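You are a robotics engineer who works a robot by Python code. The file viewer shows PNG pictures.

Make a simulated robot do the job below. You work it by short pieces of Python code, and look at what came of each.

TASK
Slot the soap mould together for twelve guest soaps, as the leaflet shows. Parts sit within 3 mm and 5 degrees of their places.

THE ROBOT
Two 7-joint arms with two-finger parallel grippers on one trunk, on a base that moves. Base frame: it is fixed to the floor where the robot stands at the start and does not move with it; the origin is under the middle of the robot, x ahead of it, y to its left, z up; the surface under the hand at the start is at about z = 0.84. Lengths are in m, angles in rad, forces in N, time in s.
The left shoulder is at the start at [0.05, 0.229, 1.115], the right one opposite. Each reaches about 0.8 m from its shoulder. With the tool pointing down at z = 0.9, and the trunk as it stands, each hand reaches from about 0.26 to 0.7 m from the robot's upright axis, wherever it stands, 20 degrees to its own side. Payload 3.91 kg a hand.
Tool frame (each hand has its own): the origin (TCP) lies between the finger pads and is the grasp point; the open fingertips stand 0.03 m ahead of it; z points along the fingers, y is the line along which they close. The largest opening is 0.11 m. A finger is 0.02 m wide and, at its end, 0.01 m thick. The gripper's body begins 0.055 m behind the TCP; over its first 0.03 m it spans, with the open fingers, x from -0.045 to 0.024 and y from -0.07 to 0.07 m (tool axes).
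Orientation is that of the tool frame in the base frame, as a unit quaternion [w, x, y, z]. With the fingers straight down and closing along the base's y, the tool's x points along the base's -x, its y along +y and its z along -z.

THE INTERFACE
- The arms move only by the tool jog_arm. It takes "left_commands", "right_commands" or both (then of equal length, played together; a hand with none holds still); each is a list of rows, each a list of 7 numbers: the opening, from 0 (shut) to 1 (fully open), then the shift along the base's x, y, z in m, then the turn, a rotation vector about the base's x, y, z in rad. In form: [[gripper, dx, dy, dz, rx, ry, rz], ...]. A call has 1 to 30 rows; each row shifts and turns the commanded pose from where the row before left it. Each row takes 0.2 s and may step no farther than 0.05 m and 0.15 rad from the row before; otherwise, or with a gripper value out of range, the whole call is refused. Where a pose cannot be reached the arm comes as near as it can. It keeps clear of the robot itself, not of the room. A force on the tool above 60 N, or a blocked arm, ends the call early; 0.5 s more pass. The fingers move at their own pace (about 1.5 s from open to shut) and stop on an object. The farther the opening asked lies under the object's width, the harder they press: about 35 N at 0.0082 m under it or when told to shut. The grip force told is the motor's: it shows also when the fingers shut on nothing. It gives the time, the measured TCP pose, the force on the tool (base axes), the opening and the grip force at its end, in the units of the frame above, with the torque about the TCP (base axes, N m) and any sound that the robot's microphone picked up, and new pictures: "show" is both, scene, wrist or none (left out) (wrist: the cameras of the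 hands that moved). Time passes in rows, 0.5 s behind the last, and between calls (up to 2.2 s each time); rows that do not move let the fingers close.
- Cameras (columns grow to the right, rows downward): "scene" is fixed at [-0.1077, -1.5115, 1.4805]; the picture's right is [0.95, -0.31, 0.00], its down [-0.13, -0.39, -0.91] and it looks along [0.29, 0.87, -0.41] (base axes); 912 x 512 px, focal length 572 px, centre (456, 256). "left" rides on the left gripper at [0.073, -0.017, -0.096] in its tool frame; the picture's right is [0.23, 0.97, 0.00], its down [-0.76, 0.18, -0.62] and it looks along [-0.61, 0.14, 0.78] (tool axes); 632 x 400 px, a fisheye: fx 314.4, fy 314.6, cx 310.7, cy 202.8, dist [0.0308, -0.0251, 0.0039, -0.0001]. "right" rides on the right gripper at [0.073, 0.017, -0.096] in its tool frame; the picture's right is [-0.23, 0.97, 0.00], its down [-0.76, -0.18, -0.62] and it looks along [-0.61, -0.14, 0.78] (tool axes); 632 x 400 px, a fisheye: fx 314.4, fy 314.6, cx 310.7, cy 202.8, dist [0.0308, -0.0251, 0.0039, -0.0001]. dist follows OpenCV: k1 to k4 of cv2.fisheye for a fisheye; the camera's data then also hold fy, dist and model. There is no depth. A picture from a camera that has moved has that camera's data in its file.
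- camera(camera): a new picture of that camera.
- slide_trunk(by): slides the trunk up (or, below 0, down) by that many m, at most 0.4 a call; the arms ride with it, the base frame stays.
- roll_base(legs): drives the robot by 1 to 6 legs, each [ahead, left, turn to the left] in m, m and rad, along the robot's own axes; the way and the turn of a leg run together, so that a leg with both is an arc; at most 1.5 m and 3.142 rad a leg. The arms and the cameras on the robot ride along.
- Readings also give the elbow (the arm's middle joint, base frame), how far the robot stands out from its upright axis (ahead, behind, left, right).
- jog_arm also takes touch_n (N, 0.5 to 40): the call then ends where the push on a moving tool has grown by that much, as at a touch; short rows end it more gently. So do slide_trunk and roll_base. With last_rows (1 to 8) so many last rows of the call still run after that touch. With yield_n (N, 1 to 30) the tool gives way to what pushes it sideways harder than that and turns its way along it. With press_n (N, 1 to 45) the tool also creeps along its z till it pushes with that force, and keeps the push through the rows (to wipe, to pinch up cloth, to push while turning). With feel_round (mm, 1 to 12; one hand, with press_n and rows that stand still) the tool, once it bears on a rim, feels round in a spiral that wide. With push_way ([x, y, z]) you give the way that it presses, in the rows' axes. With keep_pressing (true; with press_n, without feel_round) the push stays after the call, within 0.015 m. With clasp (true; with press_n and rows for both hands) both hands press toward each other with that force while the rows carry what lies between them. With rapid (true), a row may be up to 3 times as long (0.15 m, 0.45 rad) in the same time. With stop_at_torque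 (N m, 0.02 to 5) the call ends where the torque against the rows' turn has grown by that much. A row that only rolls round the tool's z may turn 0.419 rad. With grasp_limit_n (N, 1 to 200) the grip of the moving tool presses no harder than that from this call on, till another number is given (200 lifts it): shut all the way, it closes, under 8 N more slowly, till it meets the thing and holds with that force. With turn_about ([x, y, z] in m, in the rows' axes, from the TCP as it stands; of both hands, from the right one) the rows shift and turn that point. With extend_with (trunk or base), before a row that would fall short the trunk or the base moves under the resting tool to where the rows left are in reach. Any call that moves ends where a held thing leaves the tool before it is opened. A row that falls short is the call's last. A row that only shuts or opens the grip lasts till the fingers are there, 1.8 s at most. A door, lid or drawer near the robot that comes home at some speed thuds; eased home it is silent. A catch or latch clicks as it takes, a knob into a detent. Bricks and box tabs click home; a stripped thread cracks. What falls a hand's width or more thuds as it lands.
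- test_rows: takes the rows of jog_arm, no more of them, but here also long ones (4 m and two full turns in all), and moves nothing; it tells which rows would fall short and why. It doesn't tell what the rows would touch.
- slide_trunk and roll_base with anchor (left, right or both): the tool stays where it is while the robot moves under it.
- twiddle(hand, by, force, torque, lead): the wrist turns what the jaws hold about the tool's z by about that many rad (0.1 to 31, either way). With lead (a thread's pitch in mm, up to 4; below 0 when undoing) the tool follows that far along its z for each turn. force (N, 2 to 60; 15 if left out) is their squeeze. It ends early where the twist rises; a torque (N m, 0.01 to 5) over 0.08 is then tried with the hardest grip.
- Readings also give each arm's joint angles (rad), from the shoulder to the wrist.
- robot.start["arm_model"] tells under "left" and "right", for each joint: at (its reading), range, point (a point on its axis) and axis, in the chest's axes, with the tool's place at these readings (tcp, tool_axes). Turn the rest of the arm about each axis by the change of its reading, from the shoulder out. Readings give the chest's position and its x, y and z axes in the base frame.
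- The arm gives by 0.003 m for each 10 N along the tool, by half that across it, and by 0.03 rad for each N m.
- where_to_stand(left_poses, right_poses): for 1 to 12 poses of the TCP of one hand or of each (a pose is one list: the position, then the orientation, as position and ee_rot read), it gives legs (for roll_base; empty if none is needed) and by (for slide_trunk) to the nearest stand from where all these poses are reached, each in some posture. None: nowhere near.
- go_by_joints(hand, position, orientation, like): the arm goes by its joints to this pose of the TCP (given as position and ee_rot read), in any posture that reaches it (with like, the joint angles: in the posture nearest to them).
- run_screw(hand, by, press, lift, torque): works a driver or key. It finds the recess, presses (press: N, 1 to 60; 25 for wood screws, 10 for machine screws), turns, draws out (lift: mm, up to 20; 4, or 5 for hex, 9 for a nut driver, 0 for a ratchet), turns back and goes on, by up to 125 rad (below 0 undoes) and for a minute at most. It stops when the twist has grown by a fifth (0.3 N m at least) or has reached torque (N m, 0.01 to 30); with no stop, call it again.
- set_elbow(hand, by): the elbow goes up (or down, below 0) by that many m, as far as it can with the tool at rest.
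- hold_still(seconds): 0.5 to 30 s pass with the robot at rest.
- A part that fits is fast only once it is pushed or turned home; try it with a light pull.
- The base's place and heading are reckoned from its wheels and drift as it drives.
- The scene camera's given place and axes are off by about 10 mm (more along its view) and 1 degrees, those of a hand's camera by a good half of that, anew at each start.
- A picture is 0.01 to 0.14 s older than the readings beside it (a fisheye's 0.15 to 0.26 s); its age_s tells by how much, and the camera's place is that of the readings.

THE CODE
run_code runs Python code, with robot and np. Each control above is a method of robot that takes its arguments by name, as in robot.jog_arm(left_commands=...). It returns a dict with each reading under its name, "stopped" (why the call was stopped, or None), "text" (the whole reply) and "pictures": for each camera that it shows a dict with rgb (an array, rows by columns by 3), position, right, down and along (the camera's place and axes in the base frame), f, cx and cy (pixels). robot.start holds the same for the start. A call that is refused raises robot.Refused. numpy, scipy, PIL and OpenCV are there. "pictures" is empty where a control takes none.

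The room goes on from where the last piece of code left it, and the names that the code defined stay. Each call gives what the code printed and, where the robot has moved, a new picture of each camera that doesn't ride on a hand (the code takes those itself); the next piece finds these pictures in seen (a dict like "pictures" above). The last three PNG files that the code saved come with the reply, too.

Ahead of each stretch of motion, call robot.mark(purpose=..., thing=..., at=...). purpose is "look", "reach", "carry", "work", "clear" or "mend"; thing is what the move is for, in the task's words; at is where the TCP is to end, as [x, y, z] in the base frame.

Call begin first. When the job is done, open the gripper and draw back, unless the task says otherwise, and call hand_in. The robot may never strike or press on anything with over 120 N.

Request:
begin()

```text
The code runs in /workdir/runs/start0.
clock: 0.0
left_position: [0.4175, -0.01, 1.1753]
left_ee_rot: [0.0, -0.001, 1.0, 0.0]
left_wrist_force: [0.0, 0.4, -1.2]
left_torque: [0.02, -0.03, -0.01]
left_finger_gap: 0.1098
left_grasp_force: 0.1
left_joint angles: [2.051, 0.148, -1.396, 1.332, -1.145, 1.899, -1.843]
left_elbow: [0.3239, 0.2567, 1.2618]
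right_position: [0.2944, -0.3813, 1.1786]
right_ee_rot: [0.0, 0.0, 1.0, 0.0]
right_wrist_force: [-0.4, 0.0, 0.6]
right_torque: [-0.01, 0.01, 0.02]
right_finger_gap: 0.1099
right_grasp_force: 0.0
right_joint angles: [0.173, 2.016, 0.408, 1.92, -0.918, 1.913, -2.621]
right_elbow: [0.0413, -0.5048, 1.2576]
trunk travel left (down, up): [-0.335, 0.168]
robot x, y, heading: [-0.0025, 0.0005, 0.002]
stands out: [0.462, 0.295, 0.319, 0.577]
chest position: [-0.0001, 0.0004, 1.1148]
chest axes: [[1.0, 0.0, 0.0], [0.0, 1.0, 0.0], [0.0, 0.0, 1.0]]
at 0 s; pictures: scene
```

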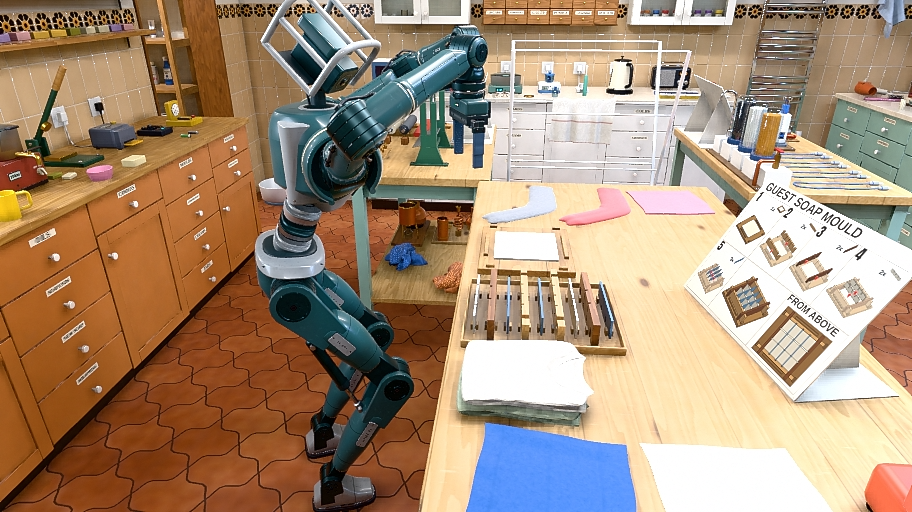

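```python
from PIL import Image
import cv2, json
print(robot.start.keys())
P={}
for c in ['scene','left','right']:
    r=robot.camera(camera=c)
    P[c]=r['pictures'][c]
    print({k:v for k,v in P[c].items() if k!='rgb'})
def up(img,box,s,name):
    im=Image.fromarray(img).crop(box); im=im.resize((int(im.width*s),int(im.height*s)),Image.LANCZOS); im.save(name)
up(P['scene']['rgb'],(670,165,912,415),5,'a.png')
up(P['left']['rgb'],(0,0,632,400),2,'b.png')
up(P['right']['rgb'],(0,0,632,400),2,'c.png')
```

```text
dict_keys(['stopped', 'text', 'clock', 'left_position', 'left_ee_rot', 'left_wrist_force', 'left_torque', 'left_finger_gap', 'left_grasp_force', 'left_joint angles', 'left_elbow', 'right_position', 'right_ee_rot', 'right_wrist_force', 'right_torque', 'right_finger_gap', 'right_grasp_force', 'right_joint angles', 'right_elbow', 'trunk travel left (down, up)', 'robot x, y, heading', 'stands out', 'chest position', 'chest axes', 'pictures', 'arm_model'])
{'position': array([-0.1077, -1.5115,  1.4805]), 'right': array([ 0.9492, -0.3147,  0.    ]), 'down': array([-0.128 , -0.3862, -0.9135]), 'along': array([ 0.2875,  0.8671, -0.4068]), 'f': 572.0, 'cx': 456.0, 'cy': 256.0, 'age_s': 0.033}
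{'position': array([ 0.3447, -0.0279,  1.2719]), 'right': array([-2.295e-01,  9.733e-01,  7.000e-04]), 'down': array([0.7607, 0.1789, 0.624 ]), 'along': array([ 0.6072,  0.1437, -0.7814]), 'f': 314.4, 'cx': 310.7, 'cy': 202.8, 'fy': 314.6, 'dist': array([ 0.0308, -0.0251,  0.0039, -0.0001]), 'model': 'fisheye', 'age_s': 0.173}
{'position': array([ 0.2204, -0.3652,  1.2741]), 'right': array([ 2.259e-01,  9.742e-01, -6.000e-04]), 'down': array([ 0.762 , -0.1763,  0.6232]), 'along': array([ 0.6069, -0.1412, -0.7821]), 'f': 314.4, 'cx': 310.7, 'cy': 202.8, 'fy': 314.6, 'dist': array([ 0.0308, -0.0251,  0.0039, -0.0001]), 'model': 'fisheye', 'age_s': 0.188}
at 0 s; pictures: a.png, b.png, c.png
```

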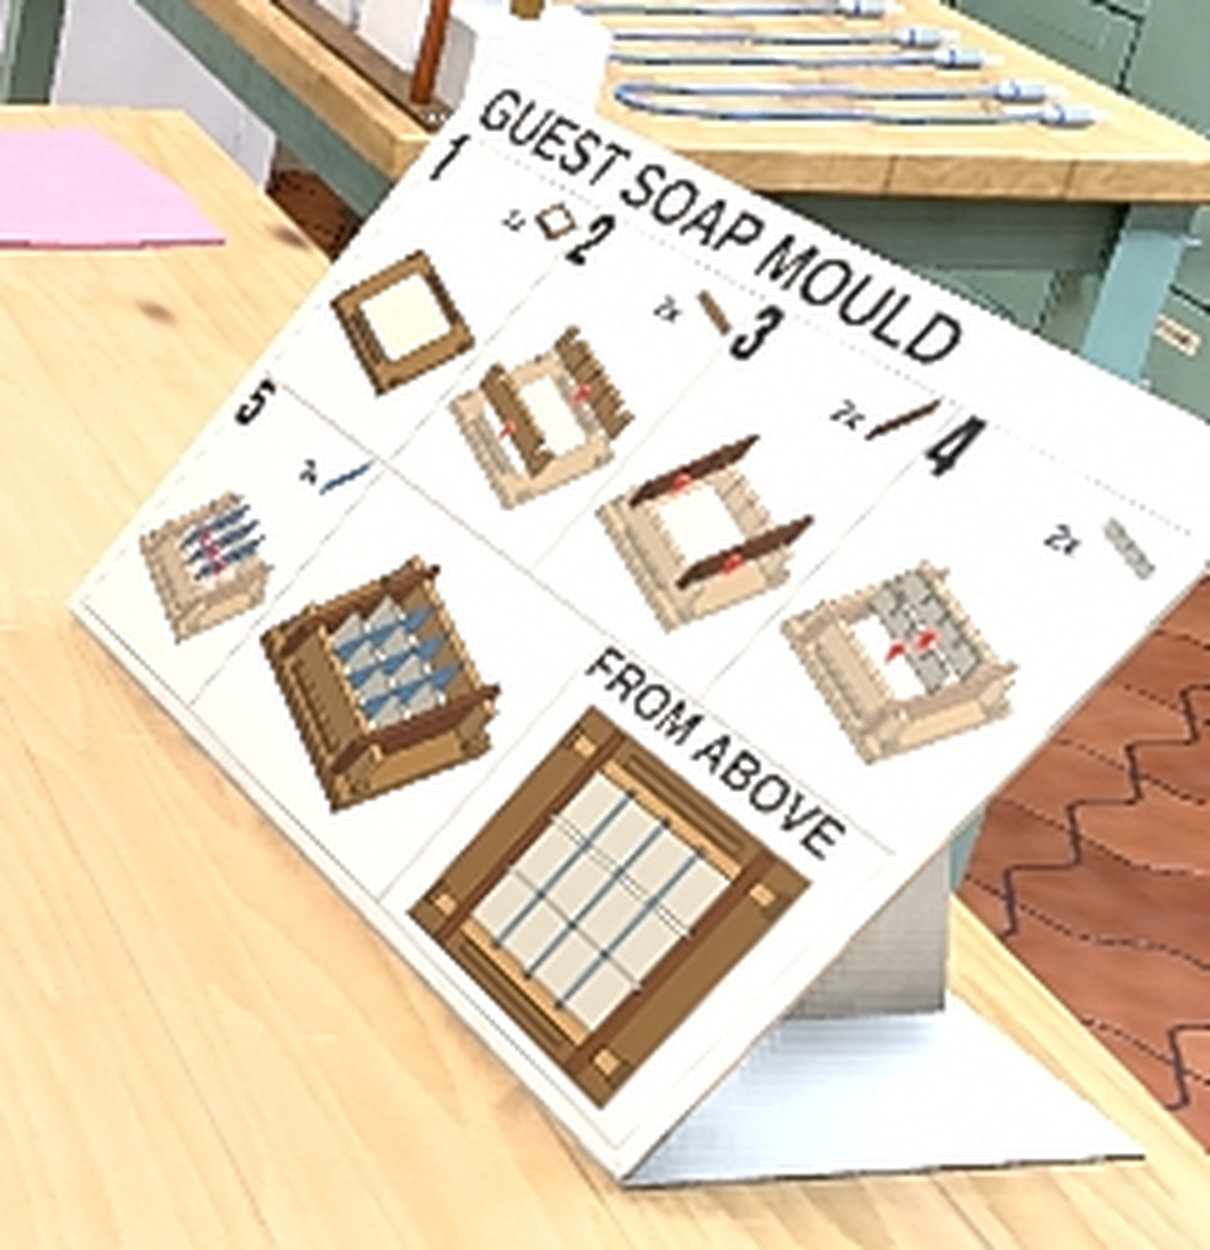

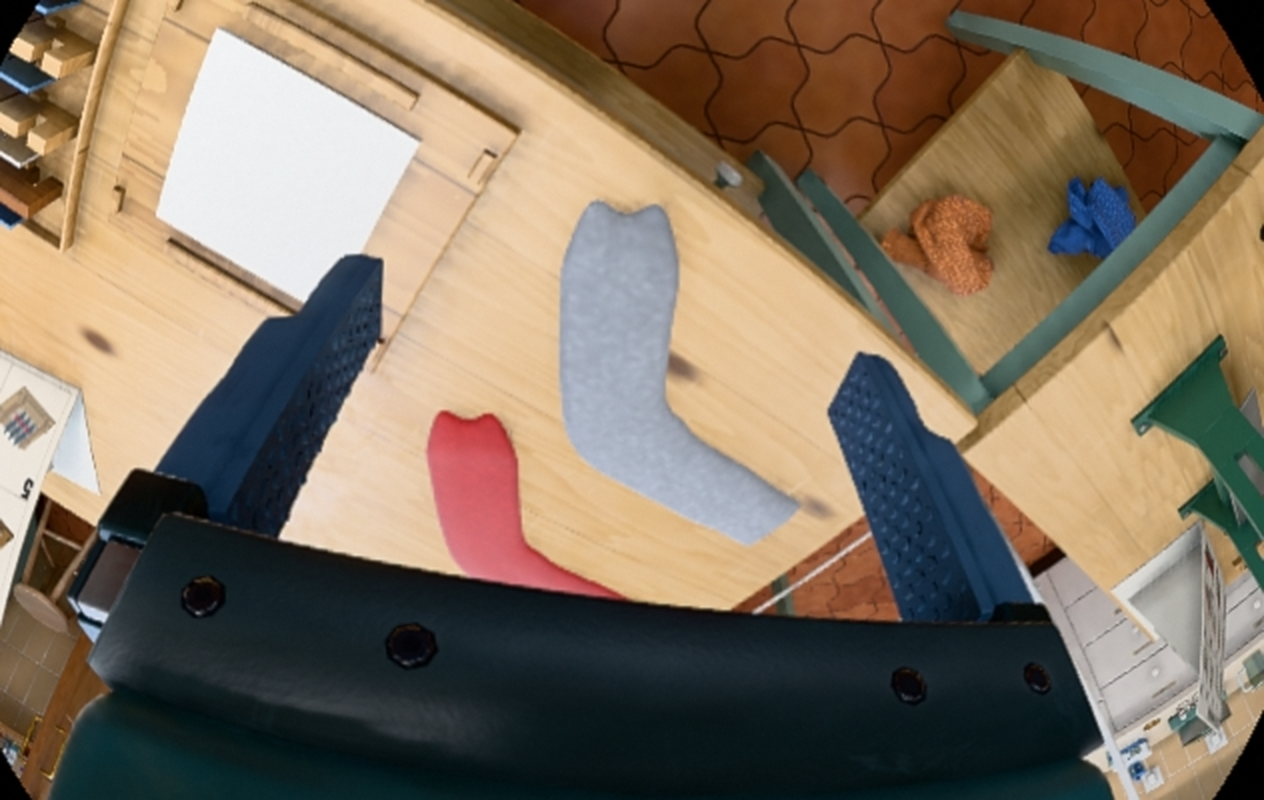

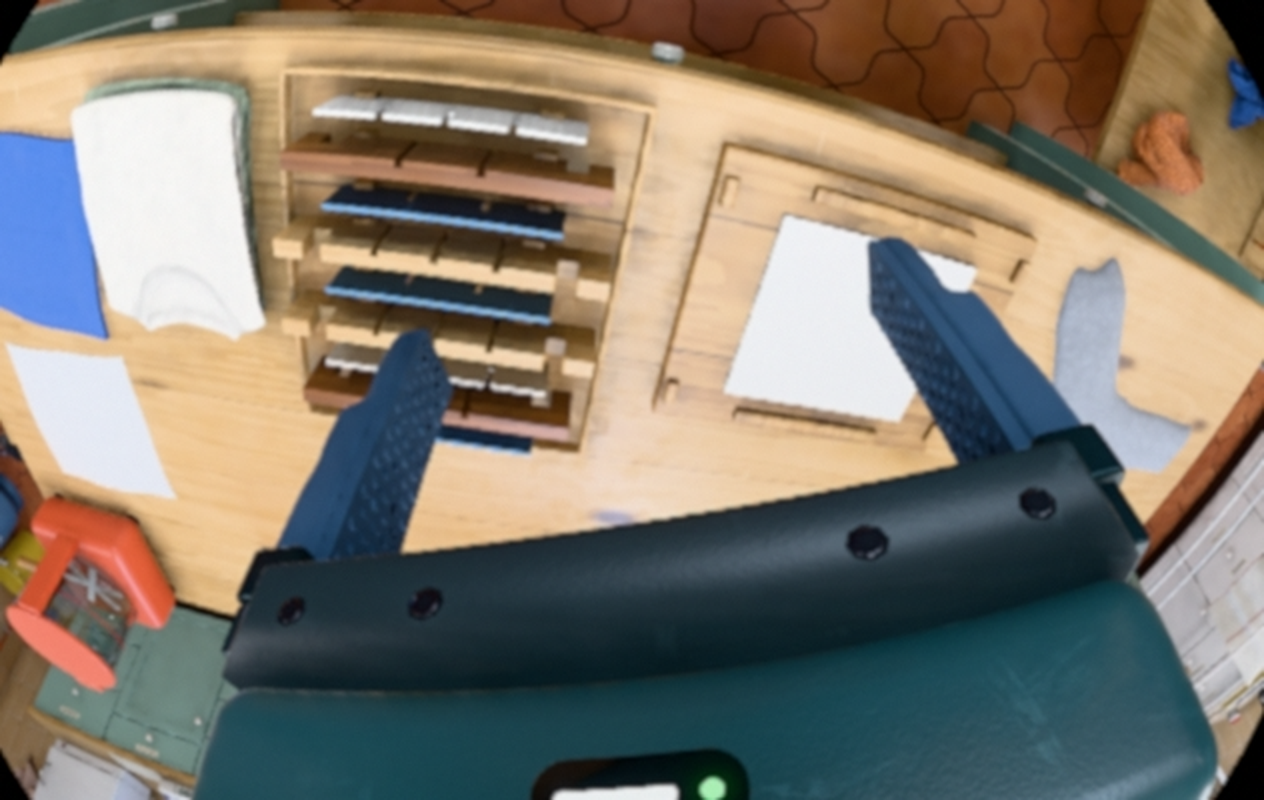

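```python
up(P['scene']['rgb'],(450,215,640,365),7,'a.png')
up(P['right']['rgb'],(120,20,340,240),5.5,'b.png')
up(P['left']['rgb'],(0,0,280,200),5,'c.png')
```

```text
at 0 s; pictures: a.png, b.png, c.png
```

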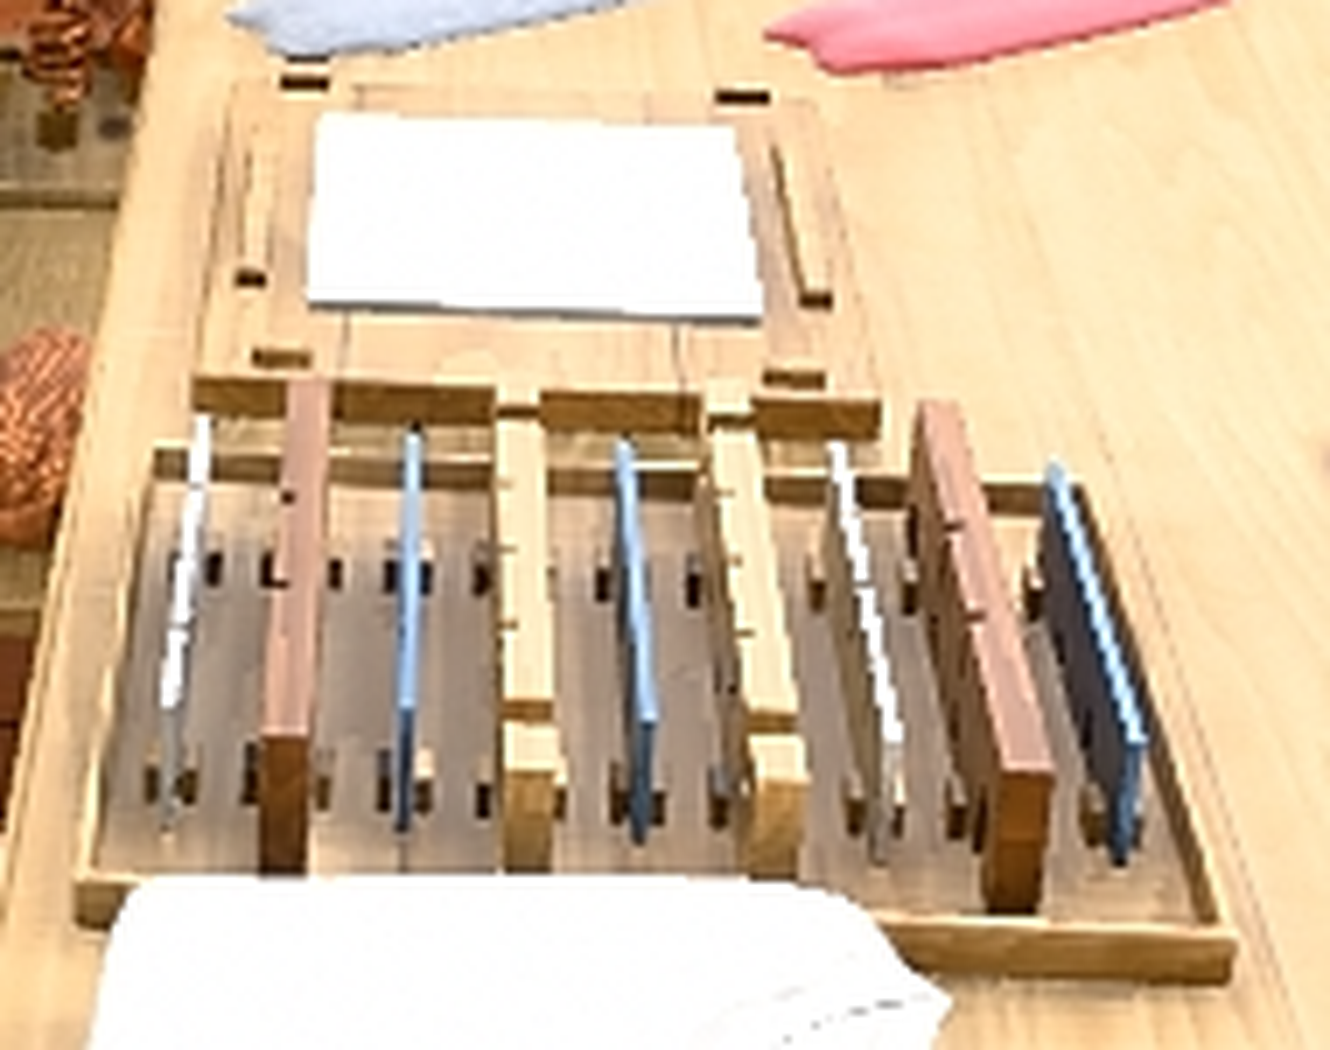

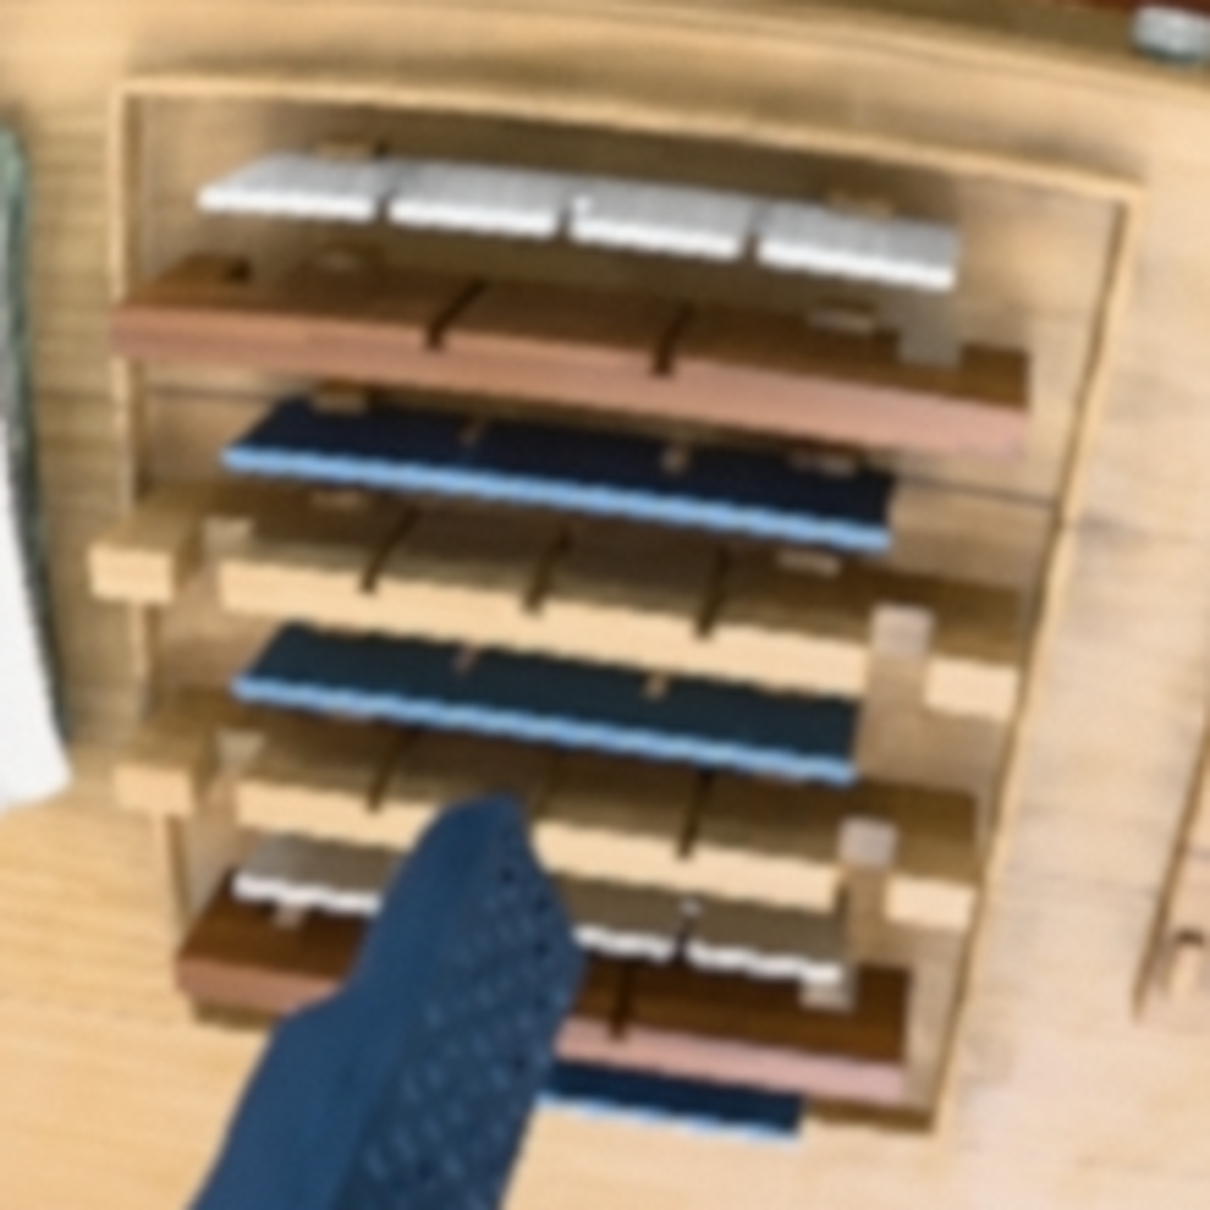

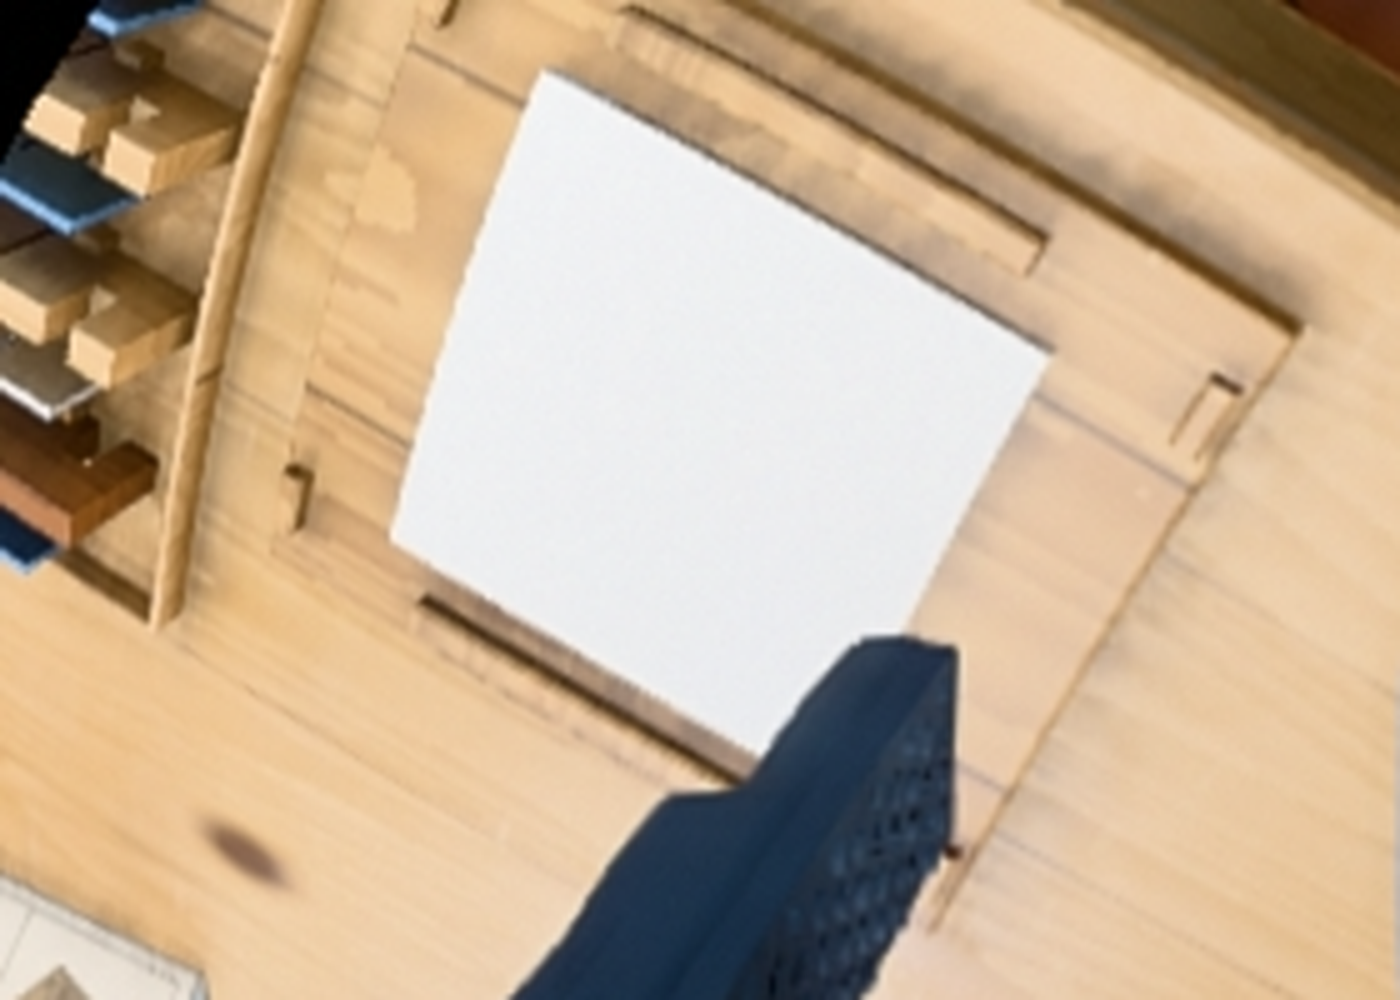

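```python
from scipy.spatial.transform import Rotation as Rot
from PIL import ImageDraw
def proj(c,X):
    X=np.asarray(X,float); d=X-np.asarray(c['position'])
    x=d@np.asarray(c['right']); y=d@np.asarray(c['down']); z=d@np.asarray(c['along'])
    if c.get('model')=='fisheye':
        r=np.hypot(x,y); th=np.arctan2(r,z); k=c['dist']
        td=th*(1+k[0]*th**2+k[1]*th**4+k[2]*th**6+k[3]*th**8)
        s=td/np.maximum(r,1e-12)
        return np.stack([c['cx']+c['f']*x*s, c['cy']+c['fy']*y*s],-1)
    return np.stack([c['cx']+c['f']*x/z, c['cy']+c['f']*y/z],-1)
def ray(c,uv):
    uv=np.asarray(uv,float)
    x=(uv[...,0]-c['cx'])/c['f']; y=(uv[...,1]-c['cy'])/c.get('fy',c['f'])
    if c.get('model')=='fisheye':
        td=np.hypot(x,y); th=td.copy(); k=c['dist']
        for i in range(20):
            th=td/(1+k[0]*th**2+k[1]*th**4+k[2]*th**6+k[3]*th**8)
        s=np.sin(th)/np.maximum(td,1e-12); v=np.stack([x*s,y*s,np.cos(th)],-1)
    else:
        v=np.stack([x,y,np.ones_like(x)],-1)
    d=v@np.array([c['right'],c['down'],c['along']])
    return d/np.linalg.norm(d,axis=-1,keepdims=True)
def onz(c,uv,z):
    d=ray(c,uv); p=np.asarray(c['position']); t=(z-p[2])/d[...,2]
    return p+d*np.asarray(t)[...,None]
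def tri(obs):
    A=np.zeros((3,3)); b=np.zeros(3)
    for c,uv in obs:
        d=ray(c,uv); M=np.eye(3)-np.outer(d,d); A+=M; b+=M@np.asarray(c['position'])
    X=np.linalg.solve(A,b)
    return X,[np.round(proj(c,X)-uv,1) for c,uv in obs]
def ortho(c,z,x0,x1,y0,y1,res=0.0005,name=None,grid=0.02):
    # picture: right = -y, up = +x  (robot's own view)
    ys=np.arange(y1,y0,-res); xs=np.arange(x1,x0,-res)
    Y,X=np.meshgrid(ys,xs); uv=proj(c,np.stack([X,Y,np.full_like(X,z)],-1)).astype(np.float32)
    im=Image.fromarray(cv2.remap(c['rgb'],uv[...,0],uv[...,1],cv2.INTER_CUBIC))
    d=ImageDraw.Draw(im)
    if grid:
        for x in np.arange(np.ceil(x0/grid)*grid,x1,grid):
            v=(x1-x)/res; d.line([(0,v),(8,v)],fill=(255,0,0)); d.text((10,v-5),'%.2f'%x,fill=(255,0,0))
            for y in np.arange(np.ceil(y0/grid)*grid,y1,grid):
                u=(y1-y)/res; d.line([(u-2,v),(u+2,v)],fill=(255,0,0)); d.line([(u,v-2),(u,v+2)],fill=(255,0,0))
        for y in np.arange(np.ceil(y0/grid)*grid,y1,grid):
            u=(y1-y)/res; d.text((u-12,2),'%.2f'%y,fill=(255,0,0))
    if name: im.save(name)
    return im
src=np.float32([[670+500/5,165+45/5],[670+1260/5,165+455/5],[670+622/5,165+1178/5],[670+70/5,165+608/5]])
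dst=np.float32([[0,0],[1400,0],[1400,1000],[0,1000]])
H=cv2.getPerspectiveTransform(src,dst)
Image.fromarray(cv2.warpPerspective(P['scene']['rgb'],H,(1400,1000),flags=cv2.INTER_LANCZOS4)).save('a.png')
ortho(P['right'],0.86,0.18,0.68,-0.62,0.02,name='b.png')
ortho(P['left'],0.86,0.18,0.68,-0.62,0.02,name='c.png')
print(robot.start['arm_model'])
```

```text
{'left': {'at': [2.05006, 0.1487, -1.39644, 1.33186, -1.14563, 1.89892, -1.84289], 'range': [[-1.15192, 2.96706], [-0.40143, 2.56563], [-2.56563, 2.56563], [0.03491, 2.51327], [-2.86234, 2.86234], [-2.00713, 2.00713], [-3.00197, 3.00197]], 'point': [[0.05, 0.1646, 0.0], [0.05, 0.229, 0.0], [0.1316, 0.2428, 0.0424], [0.323, 0.2555, 0.1458], [0.3644, 0.1755, 0.1846], [0.4166, -0.0104, 0.2505], [0.4166, -0.0105, 0.1955]], 'axis': [[0.0, -1.0, 0.0], [-0.4611, 0.0, 0.8873], [-0.8775, -0.1482, -0.456], [0.4769, -0.1715, -0.862], [-0.2557, 0.9112, -0.3228], [0.9628, 0.2703, 0.0004], [-0.0005, 0.0005, 1.0]], 'slides': [False, False, False, False, False, False, False], 'tcp': [0.4167, -0.0105, 0.0605], 'tool_axes': [[-1.0, -0.0016, -0.0005], [-0.0016, 1.0, -0.0005], [0.0005, -0.0005, -1.0]]}, 'right': {'at': [0.17244, 2.01516, 0.40858, 1.91951, -0.91752, 1.91288, -2.62061], 'range': [[-1.15192, 2.96706], [-0.40143, 2.56563], [-2.56563, 2.56563], [0.03491, 2.51327], [-2.86234, 2.86234], [-2.00713, 2.00713], [-3.00197, 3.00197]], 'point': [[0.05, -0.1646, 0.0], [0.05, -0.229, 0.0], [0.0431, -0.313, 0.0394], [0.044, -0.5055, 0.1415], [0.1268, -0.4762, 0.1852], [0.2935, -0.3806, 0.2536], [0.2935, -0.3806, 0.1986]], 'axis': [[0.0, -1.0, 0.0], [-0.9852, 0.0, -0.1716], [-0.0738, -0.9029, 0.4235], [-0.5336, 0.3945, 0.7481], [0.817, 0.4691, 0.3354], [-0.4979, 0.8672, -0.0001], [0.0001, 0.0, -1.0]], 'slides': [False, False, False, False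, False, False, False], 'tcp': [0.2935, -0.3806, 0.0636], 'tool_axes': [[-1.0, -0.0002, -0.0001], [-0.0002, 1.0, 0.0], [0.0001, 0.0, -1.0]]}}
at 0 s; pictures: a.png, b.png, c.png
```

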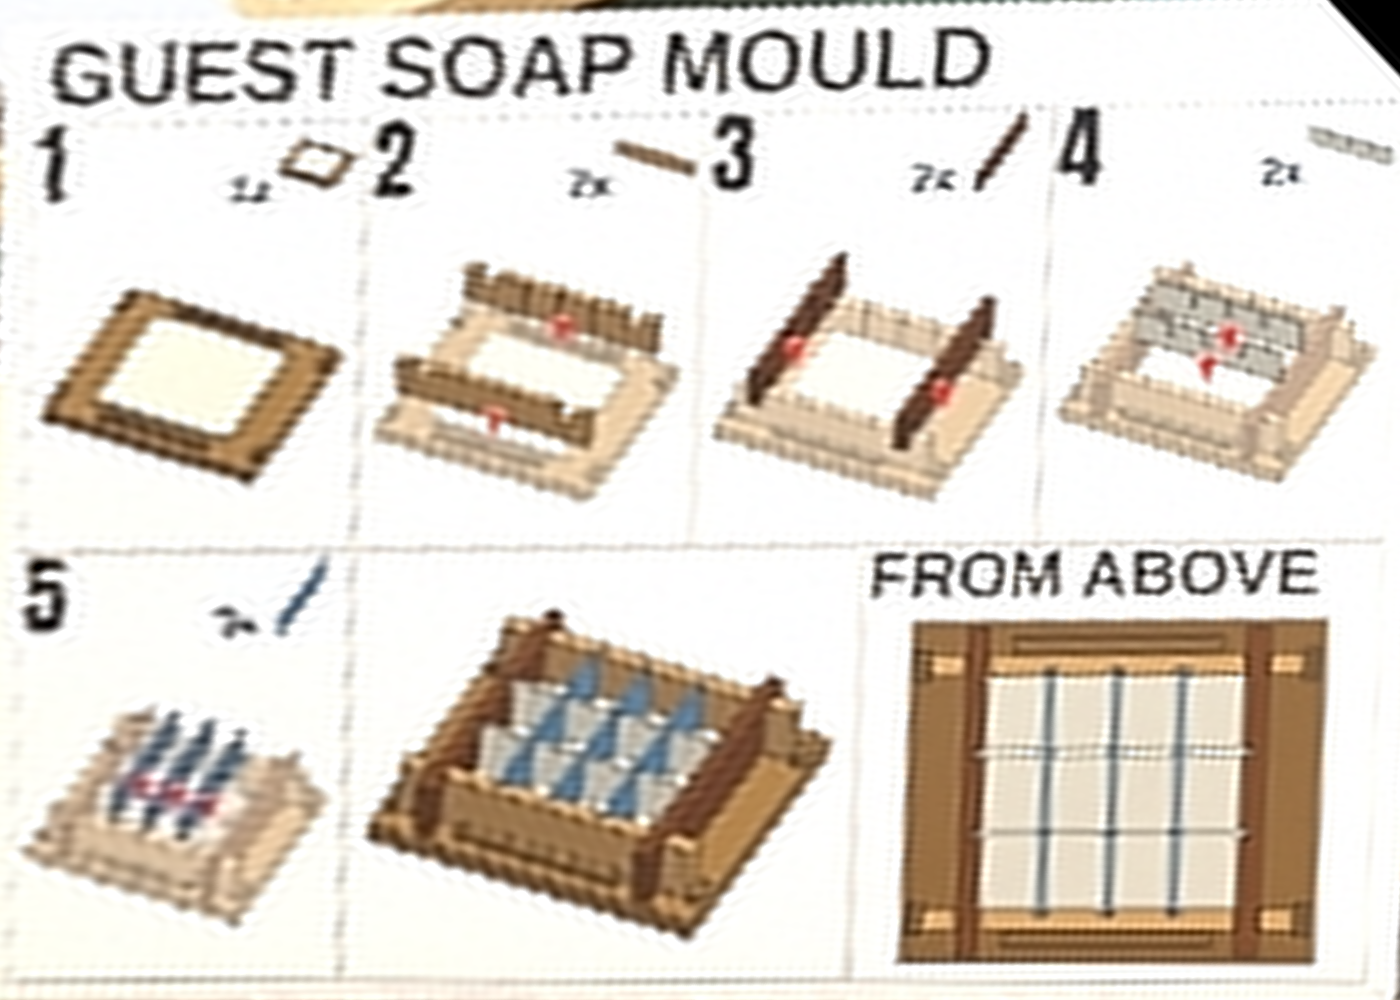

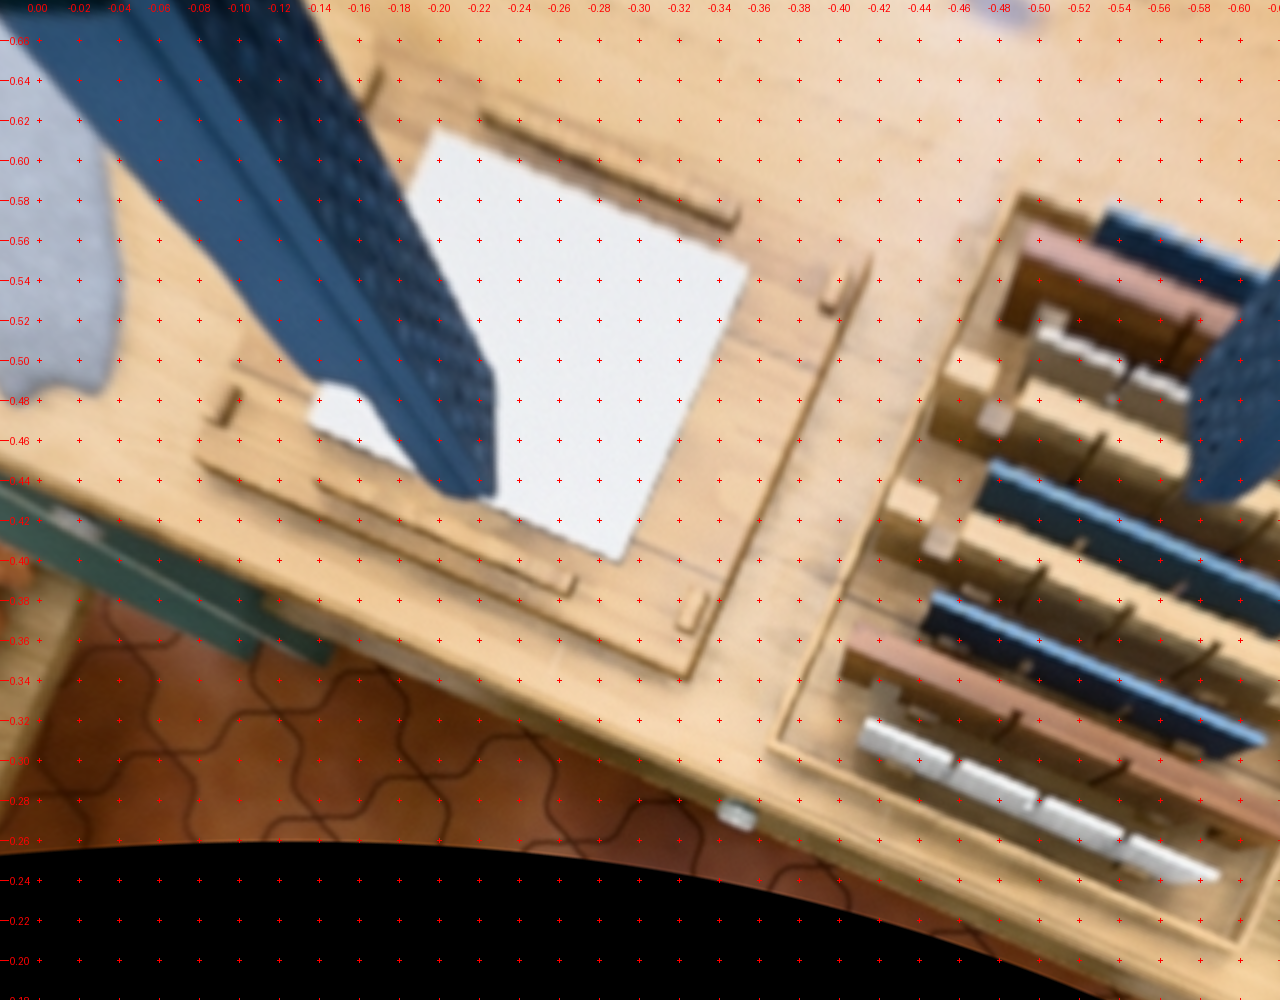

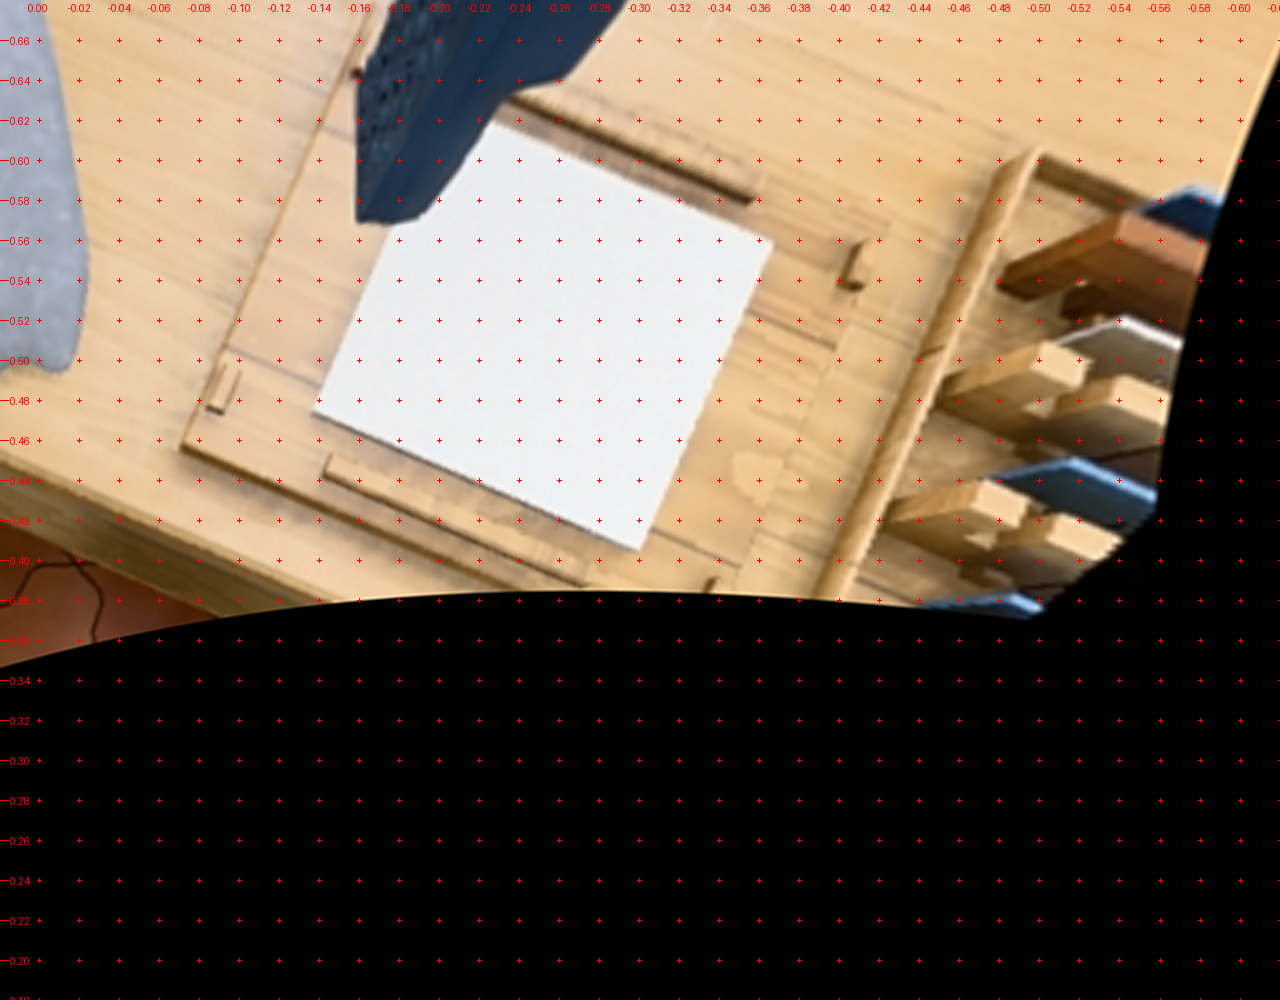

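```python
S=lambda x,y:np.array([450+x/7,215+y/7])
R2=lambda x,y:np.array([x/2-.5,y/2-.5])
R55=lambda x,y:np.array([120+x/5.5-.5,20+y/5.5-.5])
L5=lambda x,y:np.array([x/5-.5,y/5-.5])
s,l,r_=P['scene'],P['left'],P['right']
pts={'nr':[(s,S(306,300)),(r_,R2(785,214)),(l,L5(543,68))],
'nl':[(s,S(320,112)),(r_,R2(976,265)),(l,L5(1055,352))],
'fr':[(s,S(765,315)),(r_,R2(725,392)),(l,L5(391,540))],
'fl':[(s,S(735,127)),(r_,R2(900,420))],
'pine1 top left near':[(s,S(497,375)),(r_,R55(1017,670)),(l,L5(155,155))],
'pine1 top right near':[(s,S(505,768)),(r_,R55(90,543))],
'pine2 top left near':[(s,S(704,382)),(r_,R55(975,887)),(l,L5(115,350))],
'pine2 top right near':[(s,S(756,778)),(r_,R55(115,765))],
'red1 top right near':[(s,S(261,735)),(r_,R55(112,312))],
'red1 top left near':[(s,S(289,380)),(r_,R55(1028,410))],
'blue1 top r':[(s,S(408,708)),(r_,R55(224,456))],
'blue1 top l':[(s,S(415,432)),(r_,R55(888,538))],
'blue1 bot r':[(s,S(402,830)),(r_,R55(288,400))],
'white1 top r':[(s,S(170,703)),(r_,R55(200,197))],
'white1 top l':[(s,S(204,417)),(r_,R55(953,277))],
}
for k,o in pts.items():
    X,e=tri(o); print(k,X.round(4),e)
up(P['scene']['rgb'],(470,220,590,275),11,'a.png')
```

```text
nr [ 0.397  -0.2883  0.882 ] [array([-0.6,  2. ]), array([4.1, 4.7]), array([-2., -3.])]
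nl [ 0.4629 -0.1351  0.8844] [array([-0.9,  3.5]), array([6.9, 5.8]), array([-4.3, -3. ])]
fr [ 0.5449 -0.3513  0.8799] [array([-2.1,  2.8]), array([2.6, 6.7]), array([-1. , -2.1])]
fl [ 0.6024 -0.2069  0.8898] [array([-3.4,  2.9]), array([0.4, 7. ])]
pine1 top left near [ 0.4123 -0.4153  0.908 ] [array([-1.2,  1.6]), array([2.3, 5.9]), array([-0.5, -2.8])]
pine1 top right near [ 0.3135 -0.6362  0.9029] [array([-2.4,  0.9]), array([0.2, 3.5])]
pine2 top left near [ 0.4737 -0.4419  0.907 ] [array([-1.8,  2.1]), array([1.9, 6.6]), array([-0.3, -2.5])]
pine2 top right near [ 0.3758 -0.6641  0.9025] [array([-2.8,  1.5]), array([0.2, 4. ])]
red1 top right near [ 0.258  -0.599   0.9046] [array([-1. ,  0.2]), array([0.1, 1.5])]
red1 top left near [ 0.3433 -0.3992  0.912 ] [array([-1.6,  0.5]), array([0. , 3.2])]
blue1 top r [ 0.3046 -0.5906  0.8992] [array([-1.9,  0.6]), array([0.2, 3. ])]
blue1 top l [ 0.37   -0.4387  0.906 ] [array([-2.4,  1. ]), array([0.1, 4.6])]
blue1 bot r [ 0.3048 -0.5901  0.8581] [array([-1.8,  0.5]), array([0.1, 2.7])]
white1 top r [ 0.2416 -0.5677  0.9008] [array([-1.2,  0.2]), array([0.1, 1.9])]
white1 top l [ 0.3107 -0.4079  0.9079] [array([-1.4,  0.3]), array([-0. ,  2.8])]
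at 0 s; pictures: a.png
```

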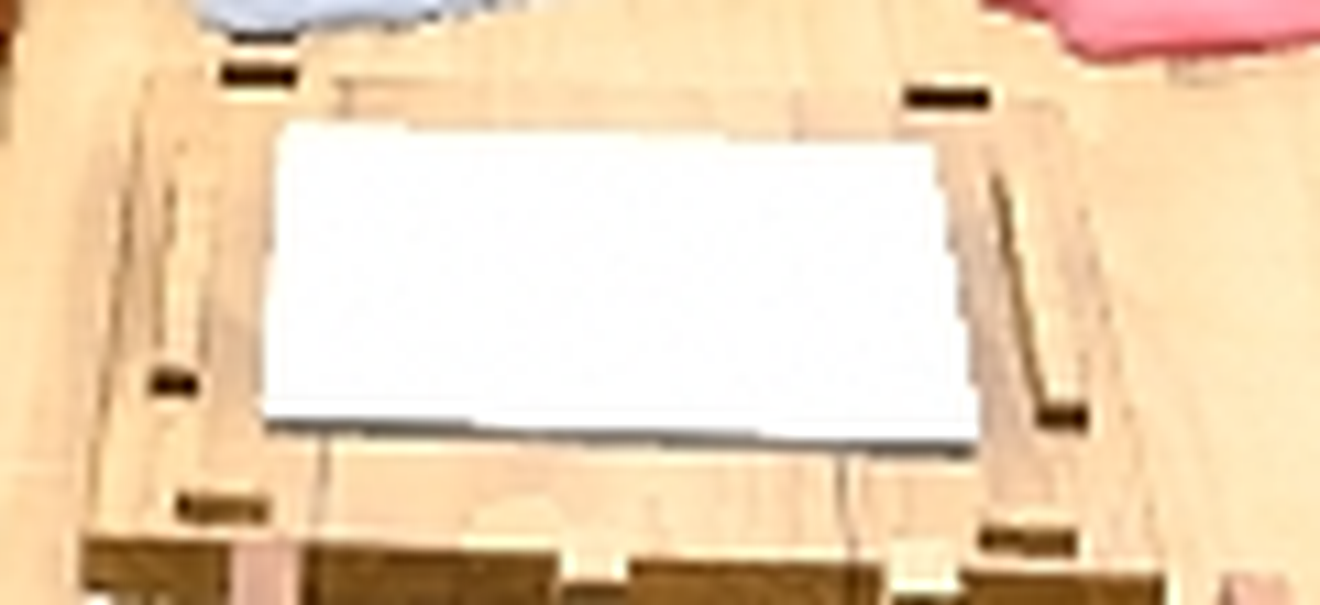

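```python
def Rq(q): return Rot.from_quat([q[1],q[2],q[3],q[0]])
def Rdown(yaw_deg): return Rot.from_euler('z',yaw_deg,degrees=True)*Rot.from_quat([0,1,0,0])
def qof(R):
    q=R.as_quat(); return [q[3],q[0],q[1],q[2]]
p0=np.array(robot.start['right_position'])
def seq(wps,p=p0,y=0):
    rows=[]
    for (q,yy) in wps:
        q=np.array(q); n=max(1,int(np.ceil(abs(yy-y)/90)))
        for i in range(n): rows.append([0.3,*((q-p)/n),0,0,np.radians(yy-y)/n])
        p,y=q,yy
    return [[float(a) for a in r] for r in rows]
t=robot.test_rows(right_commands=seq([((0.37,-0.53,0.98),-113),((0.37,-0.53,0.90),-113),((0.37,-0.53,0.99),-113),((0.58,-0.28,0.99),-113),((0.58,-0.28,0.91),-113),((0.58,-0.28,0.99),-113),((0.43,-0.56,0.98),-113),((0.43,-0.56,0.90),-113),((0.43,-0.56,0.99),-113),((0.425,-0.21,0.99),-293),((0.425,-0.21,0.91),-293)]))
print(t)
t=robot.test_rows(right_commands=seq([((0.31,-0.5,0.98),-113),((0.31,-0.5,0.90),-113),((0.31,-0.5,0.99),-113),((0.47,-0.33,0.99),-203),((0.47,-0.33,0.91),-203),((0.47,-0.33,0.99),-203),((0.53,-0.6,0.99),-113),((0.53,-0.6,0.9),-113),((0.53,-0.6,0.99),-113),((0.54,-0.16,0.99),-23),((0.54,-0.16,0.91),-23)]))
print(t)
print(robot.camera(camera='right')['text'])
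```

```text
{'stopped': None, 'text': 'every row is in reach', 'every row is in reach': '', 'pictures': {}}
{'stopped': None, 'text': 'right hand would fall short: row 8, 9, 10, 11, 12 (row 8: joint 1 at its end (1 is at the shoulder); short by 0.006 m and 0.035 rad; another posture of the arm reaches the last pose; with extend_with the robot looks for a place from which the rows are in reach)', 'right hand would fall short': 'row 8, 9, 10, 11, 12 (row 8: joint 1 at its end (1 is at the shoulder); short by 0.006 m and 0.035 rad; another posture of the arm reaches the last pose; with extend_with the robot looks for a place from which the rows are in reach)', 'pictures': {}}
taken
at 0 s; pictures: scene
```

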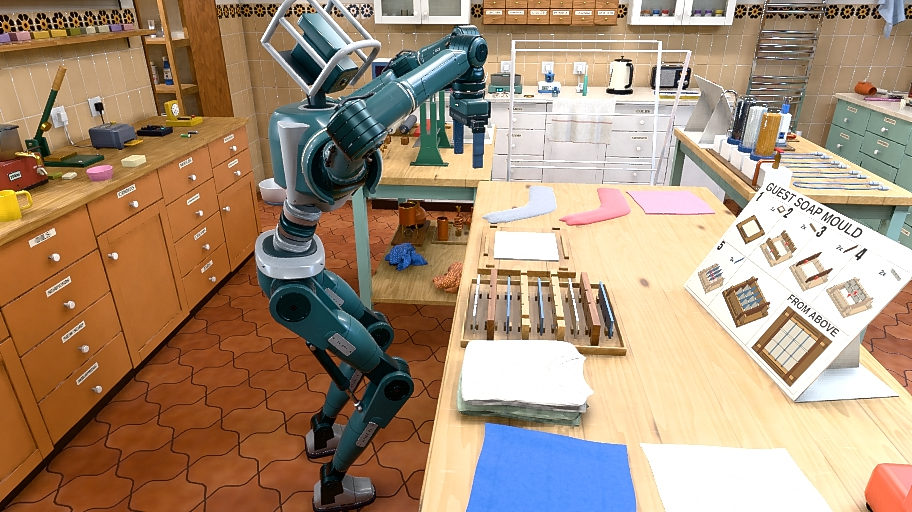

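```python
import pickle
ST=dict(robot.start)
LOG=[]   # right camera pictures with poses
def snap(tag=''):
    c=dict(robot.camera(camera='right')['pictures']['right'])
    c['p']=np.array(ST['right_position']); c['R']=Rq(ST['right_ee_rot']); c['gap']=ST['right_finger_gap']; c['tag']=tag; c['q']=ST['right_joint angles']
    LOG.append(c); return c
def yawof(R):
    x=R.apply([-1,0,0]); y=np.degrees(np.arctan2(x[1],x[0]))
    return y-360 if y>20 else y
def rep(r):
    global ST
    ST.update({k:v for k,v in r.items() if k!='pictures'})
    R=Rq(r['right_ee_rot'])
    print('t',r['clock'],'p',r['right_position'],'yaw %.2f'%yawof(R),'tilt',(R.apply([0,0,1])[:2]).round(4),'F',r['right_wrist_force'],'T',r['right_torque'],'gap',r['right_finger_gap'],'grip',r['right_grasp_force'],'stop',r['stopped'])
    known=('clock','left_','right_','trunk','robot x','stands','chest')
    for ln in r['text'].split('\n'):
        if not ln.startswith(known) or 'mean' in ln: print('   ',ln)
    return r
def mkrows(path,g0,g1,vmax=0.04,wmax=0.14,gwin=(0,1),nmin=2,ramp=2):
    # path(s)->(p,R), s in 0..1
    ss=np.linspace(0,1,401); PR=[path(s) for s in ss]
    d=np.array([max(np.linalg.norm(PR[i+1][0]-PR[i][0])/vmax,(PR[i+1][1]*PR[i][1].inv()).magnitude()/wmax,1e-9) for i in range(400)])
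    L=np.r_[0,np.cumsum(d)]
    n=nmin
    while True:
        w=np.array([min(1,(i+1)/(ramp+1),(n-i)/(ramp+1)) for i in range(n)])
        if w.sum()>=L[-1]: break
        n+=1
    sk=np.interp(np.r_[0,np.cumsum(w)]/w.sum()*L[-1],L,ss)
    rows=[]; a=path(0)
    for i,s in enumerate(sk[1:]):
        b=path(s); f=np.clip(((i+1)/n-gwin[0])/(gwin[1]-gwin[0]),0,1)
        rows.append([float(x) for x in [g0+(g1-g0)*f,*(b[0]-a[0]),*((b[1]*a[1].inv()).as_rotvec())]]); a=b
    return rows
def cur(): return np.array(ST['right_position']),Rq(ST['right_ee_rot'])
def line(p1,yaw1,R1=None):
    p0,R0=cur(); y0=yawof(R0); p1=np.array(p1,float)
    e0=(R0*Rdown(y0).inv()).as_rotvec(); e1=np.zeros(3) if R1 is None else (R1*Rdown(yaw1).inv()).as_rotvec()
    return lambda s:(p0+(p1-p0)*s, Rot.from_rotvec(e0*(1-s)+e1*s)*Rdown(y0+(yaw1-y0)*s))
snap('start')
robot.mark(purpose='reach',thing='first long wall of the soap mould',at=[0.37,-0.53,0.905])
rows=mkrows(line([0.335,-0.45,1.09],-56),1,0.8)
print(len(rows))
rep(robot.jog_arm(right_commands=rows))
c=snap('in1'); up(c['rgb'],(0,0,632,400),2,'a.png')
rows=mkrows(line([0.368,-0.525,1.0],-113),0.8,0.6)
rep(robot.jog_arm(right_commands=rows))
c=snap('in2'); up(c['rgb'],(0,0,632,400),2,'b.png')
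print(ST['text'])
```

```text
9
t 2.2 p [0.334, -0.4496, 1.0887] yaw -56.05 tilt [-0.0035  0.0019] F [-0.2, 0.1, -0.5] T [0.02, -0.02, -0.02] gap 0.0878 grip 0.0 stop None
    right joints allow a turn about the tool's z of: [5.236, -1.222]
t 4.7 p [0.3683, -0.5232, 1.0002] yaw -113.00 tilt [-0.0028 -0.0066] F [0.3, 0.1, 0.0] T [0.02, -0.02, 0.01] gap 0.0677 grip 0.0 stop None
    right joints allow a turn about the tool's z of: [4.538, -1.92]
clock: 4.7
left_position: [0.4175, -0.0099, 1.1753]
left_ee_rot: [0.0, -0.001, 1.0, 0.0]
left_wrist_force: [-0.3, -0.6, 0.7]
left_torque: [-0.04, 0.01, 0.02]
left_finger_gap: 0.1098
left_grasp_force: 0.1
left_joint angles: [2.049, 0.148, -1.396, 1.333, -1.147, 1.899, -1.843]
left_elbow: [0.3244, 0.2591, 1.2632]
right_position: [0.3683, -0.5232, 1.0002]
right_ee_rot: [0.002, 0.834, 0.552, -0.003]
right_wrist_force: [0.3, 0.1, 0.0]
right_torque: [0.02, -0.02, 0.01]
right_finger_gap: 0.0677
right_grasp_force: 0.0
right_joint angles: [-0.028, 2.023, -0.162, 1.669, -1.136, 1.358, -1.15]
right_elbow: [0.0726, -0.5087, 1.2478]
right joints allow a turn about the tool's z of: [4.538, -1.92]
trunk travel left (down, up): [-0.335, 0.168]
robot x, y, heading: [-0.0025, 0.0005, 0.002]
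stands out: [0.462, 0.295, 0.32, 0.58]
chest position: [-0.0002, 0.001, 1.1157]
chest axes: [[1.0, 0.0, 0.0], [0.0, 1.0, -0.0001], [0.0, 0.0001, 1.0]]
at 5 s; pictures: scene, a.png, b.png
```

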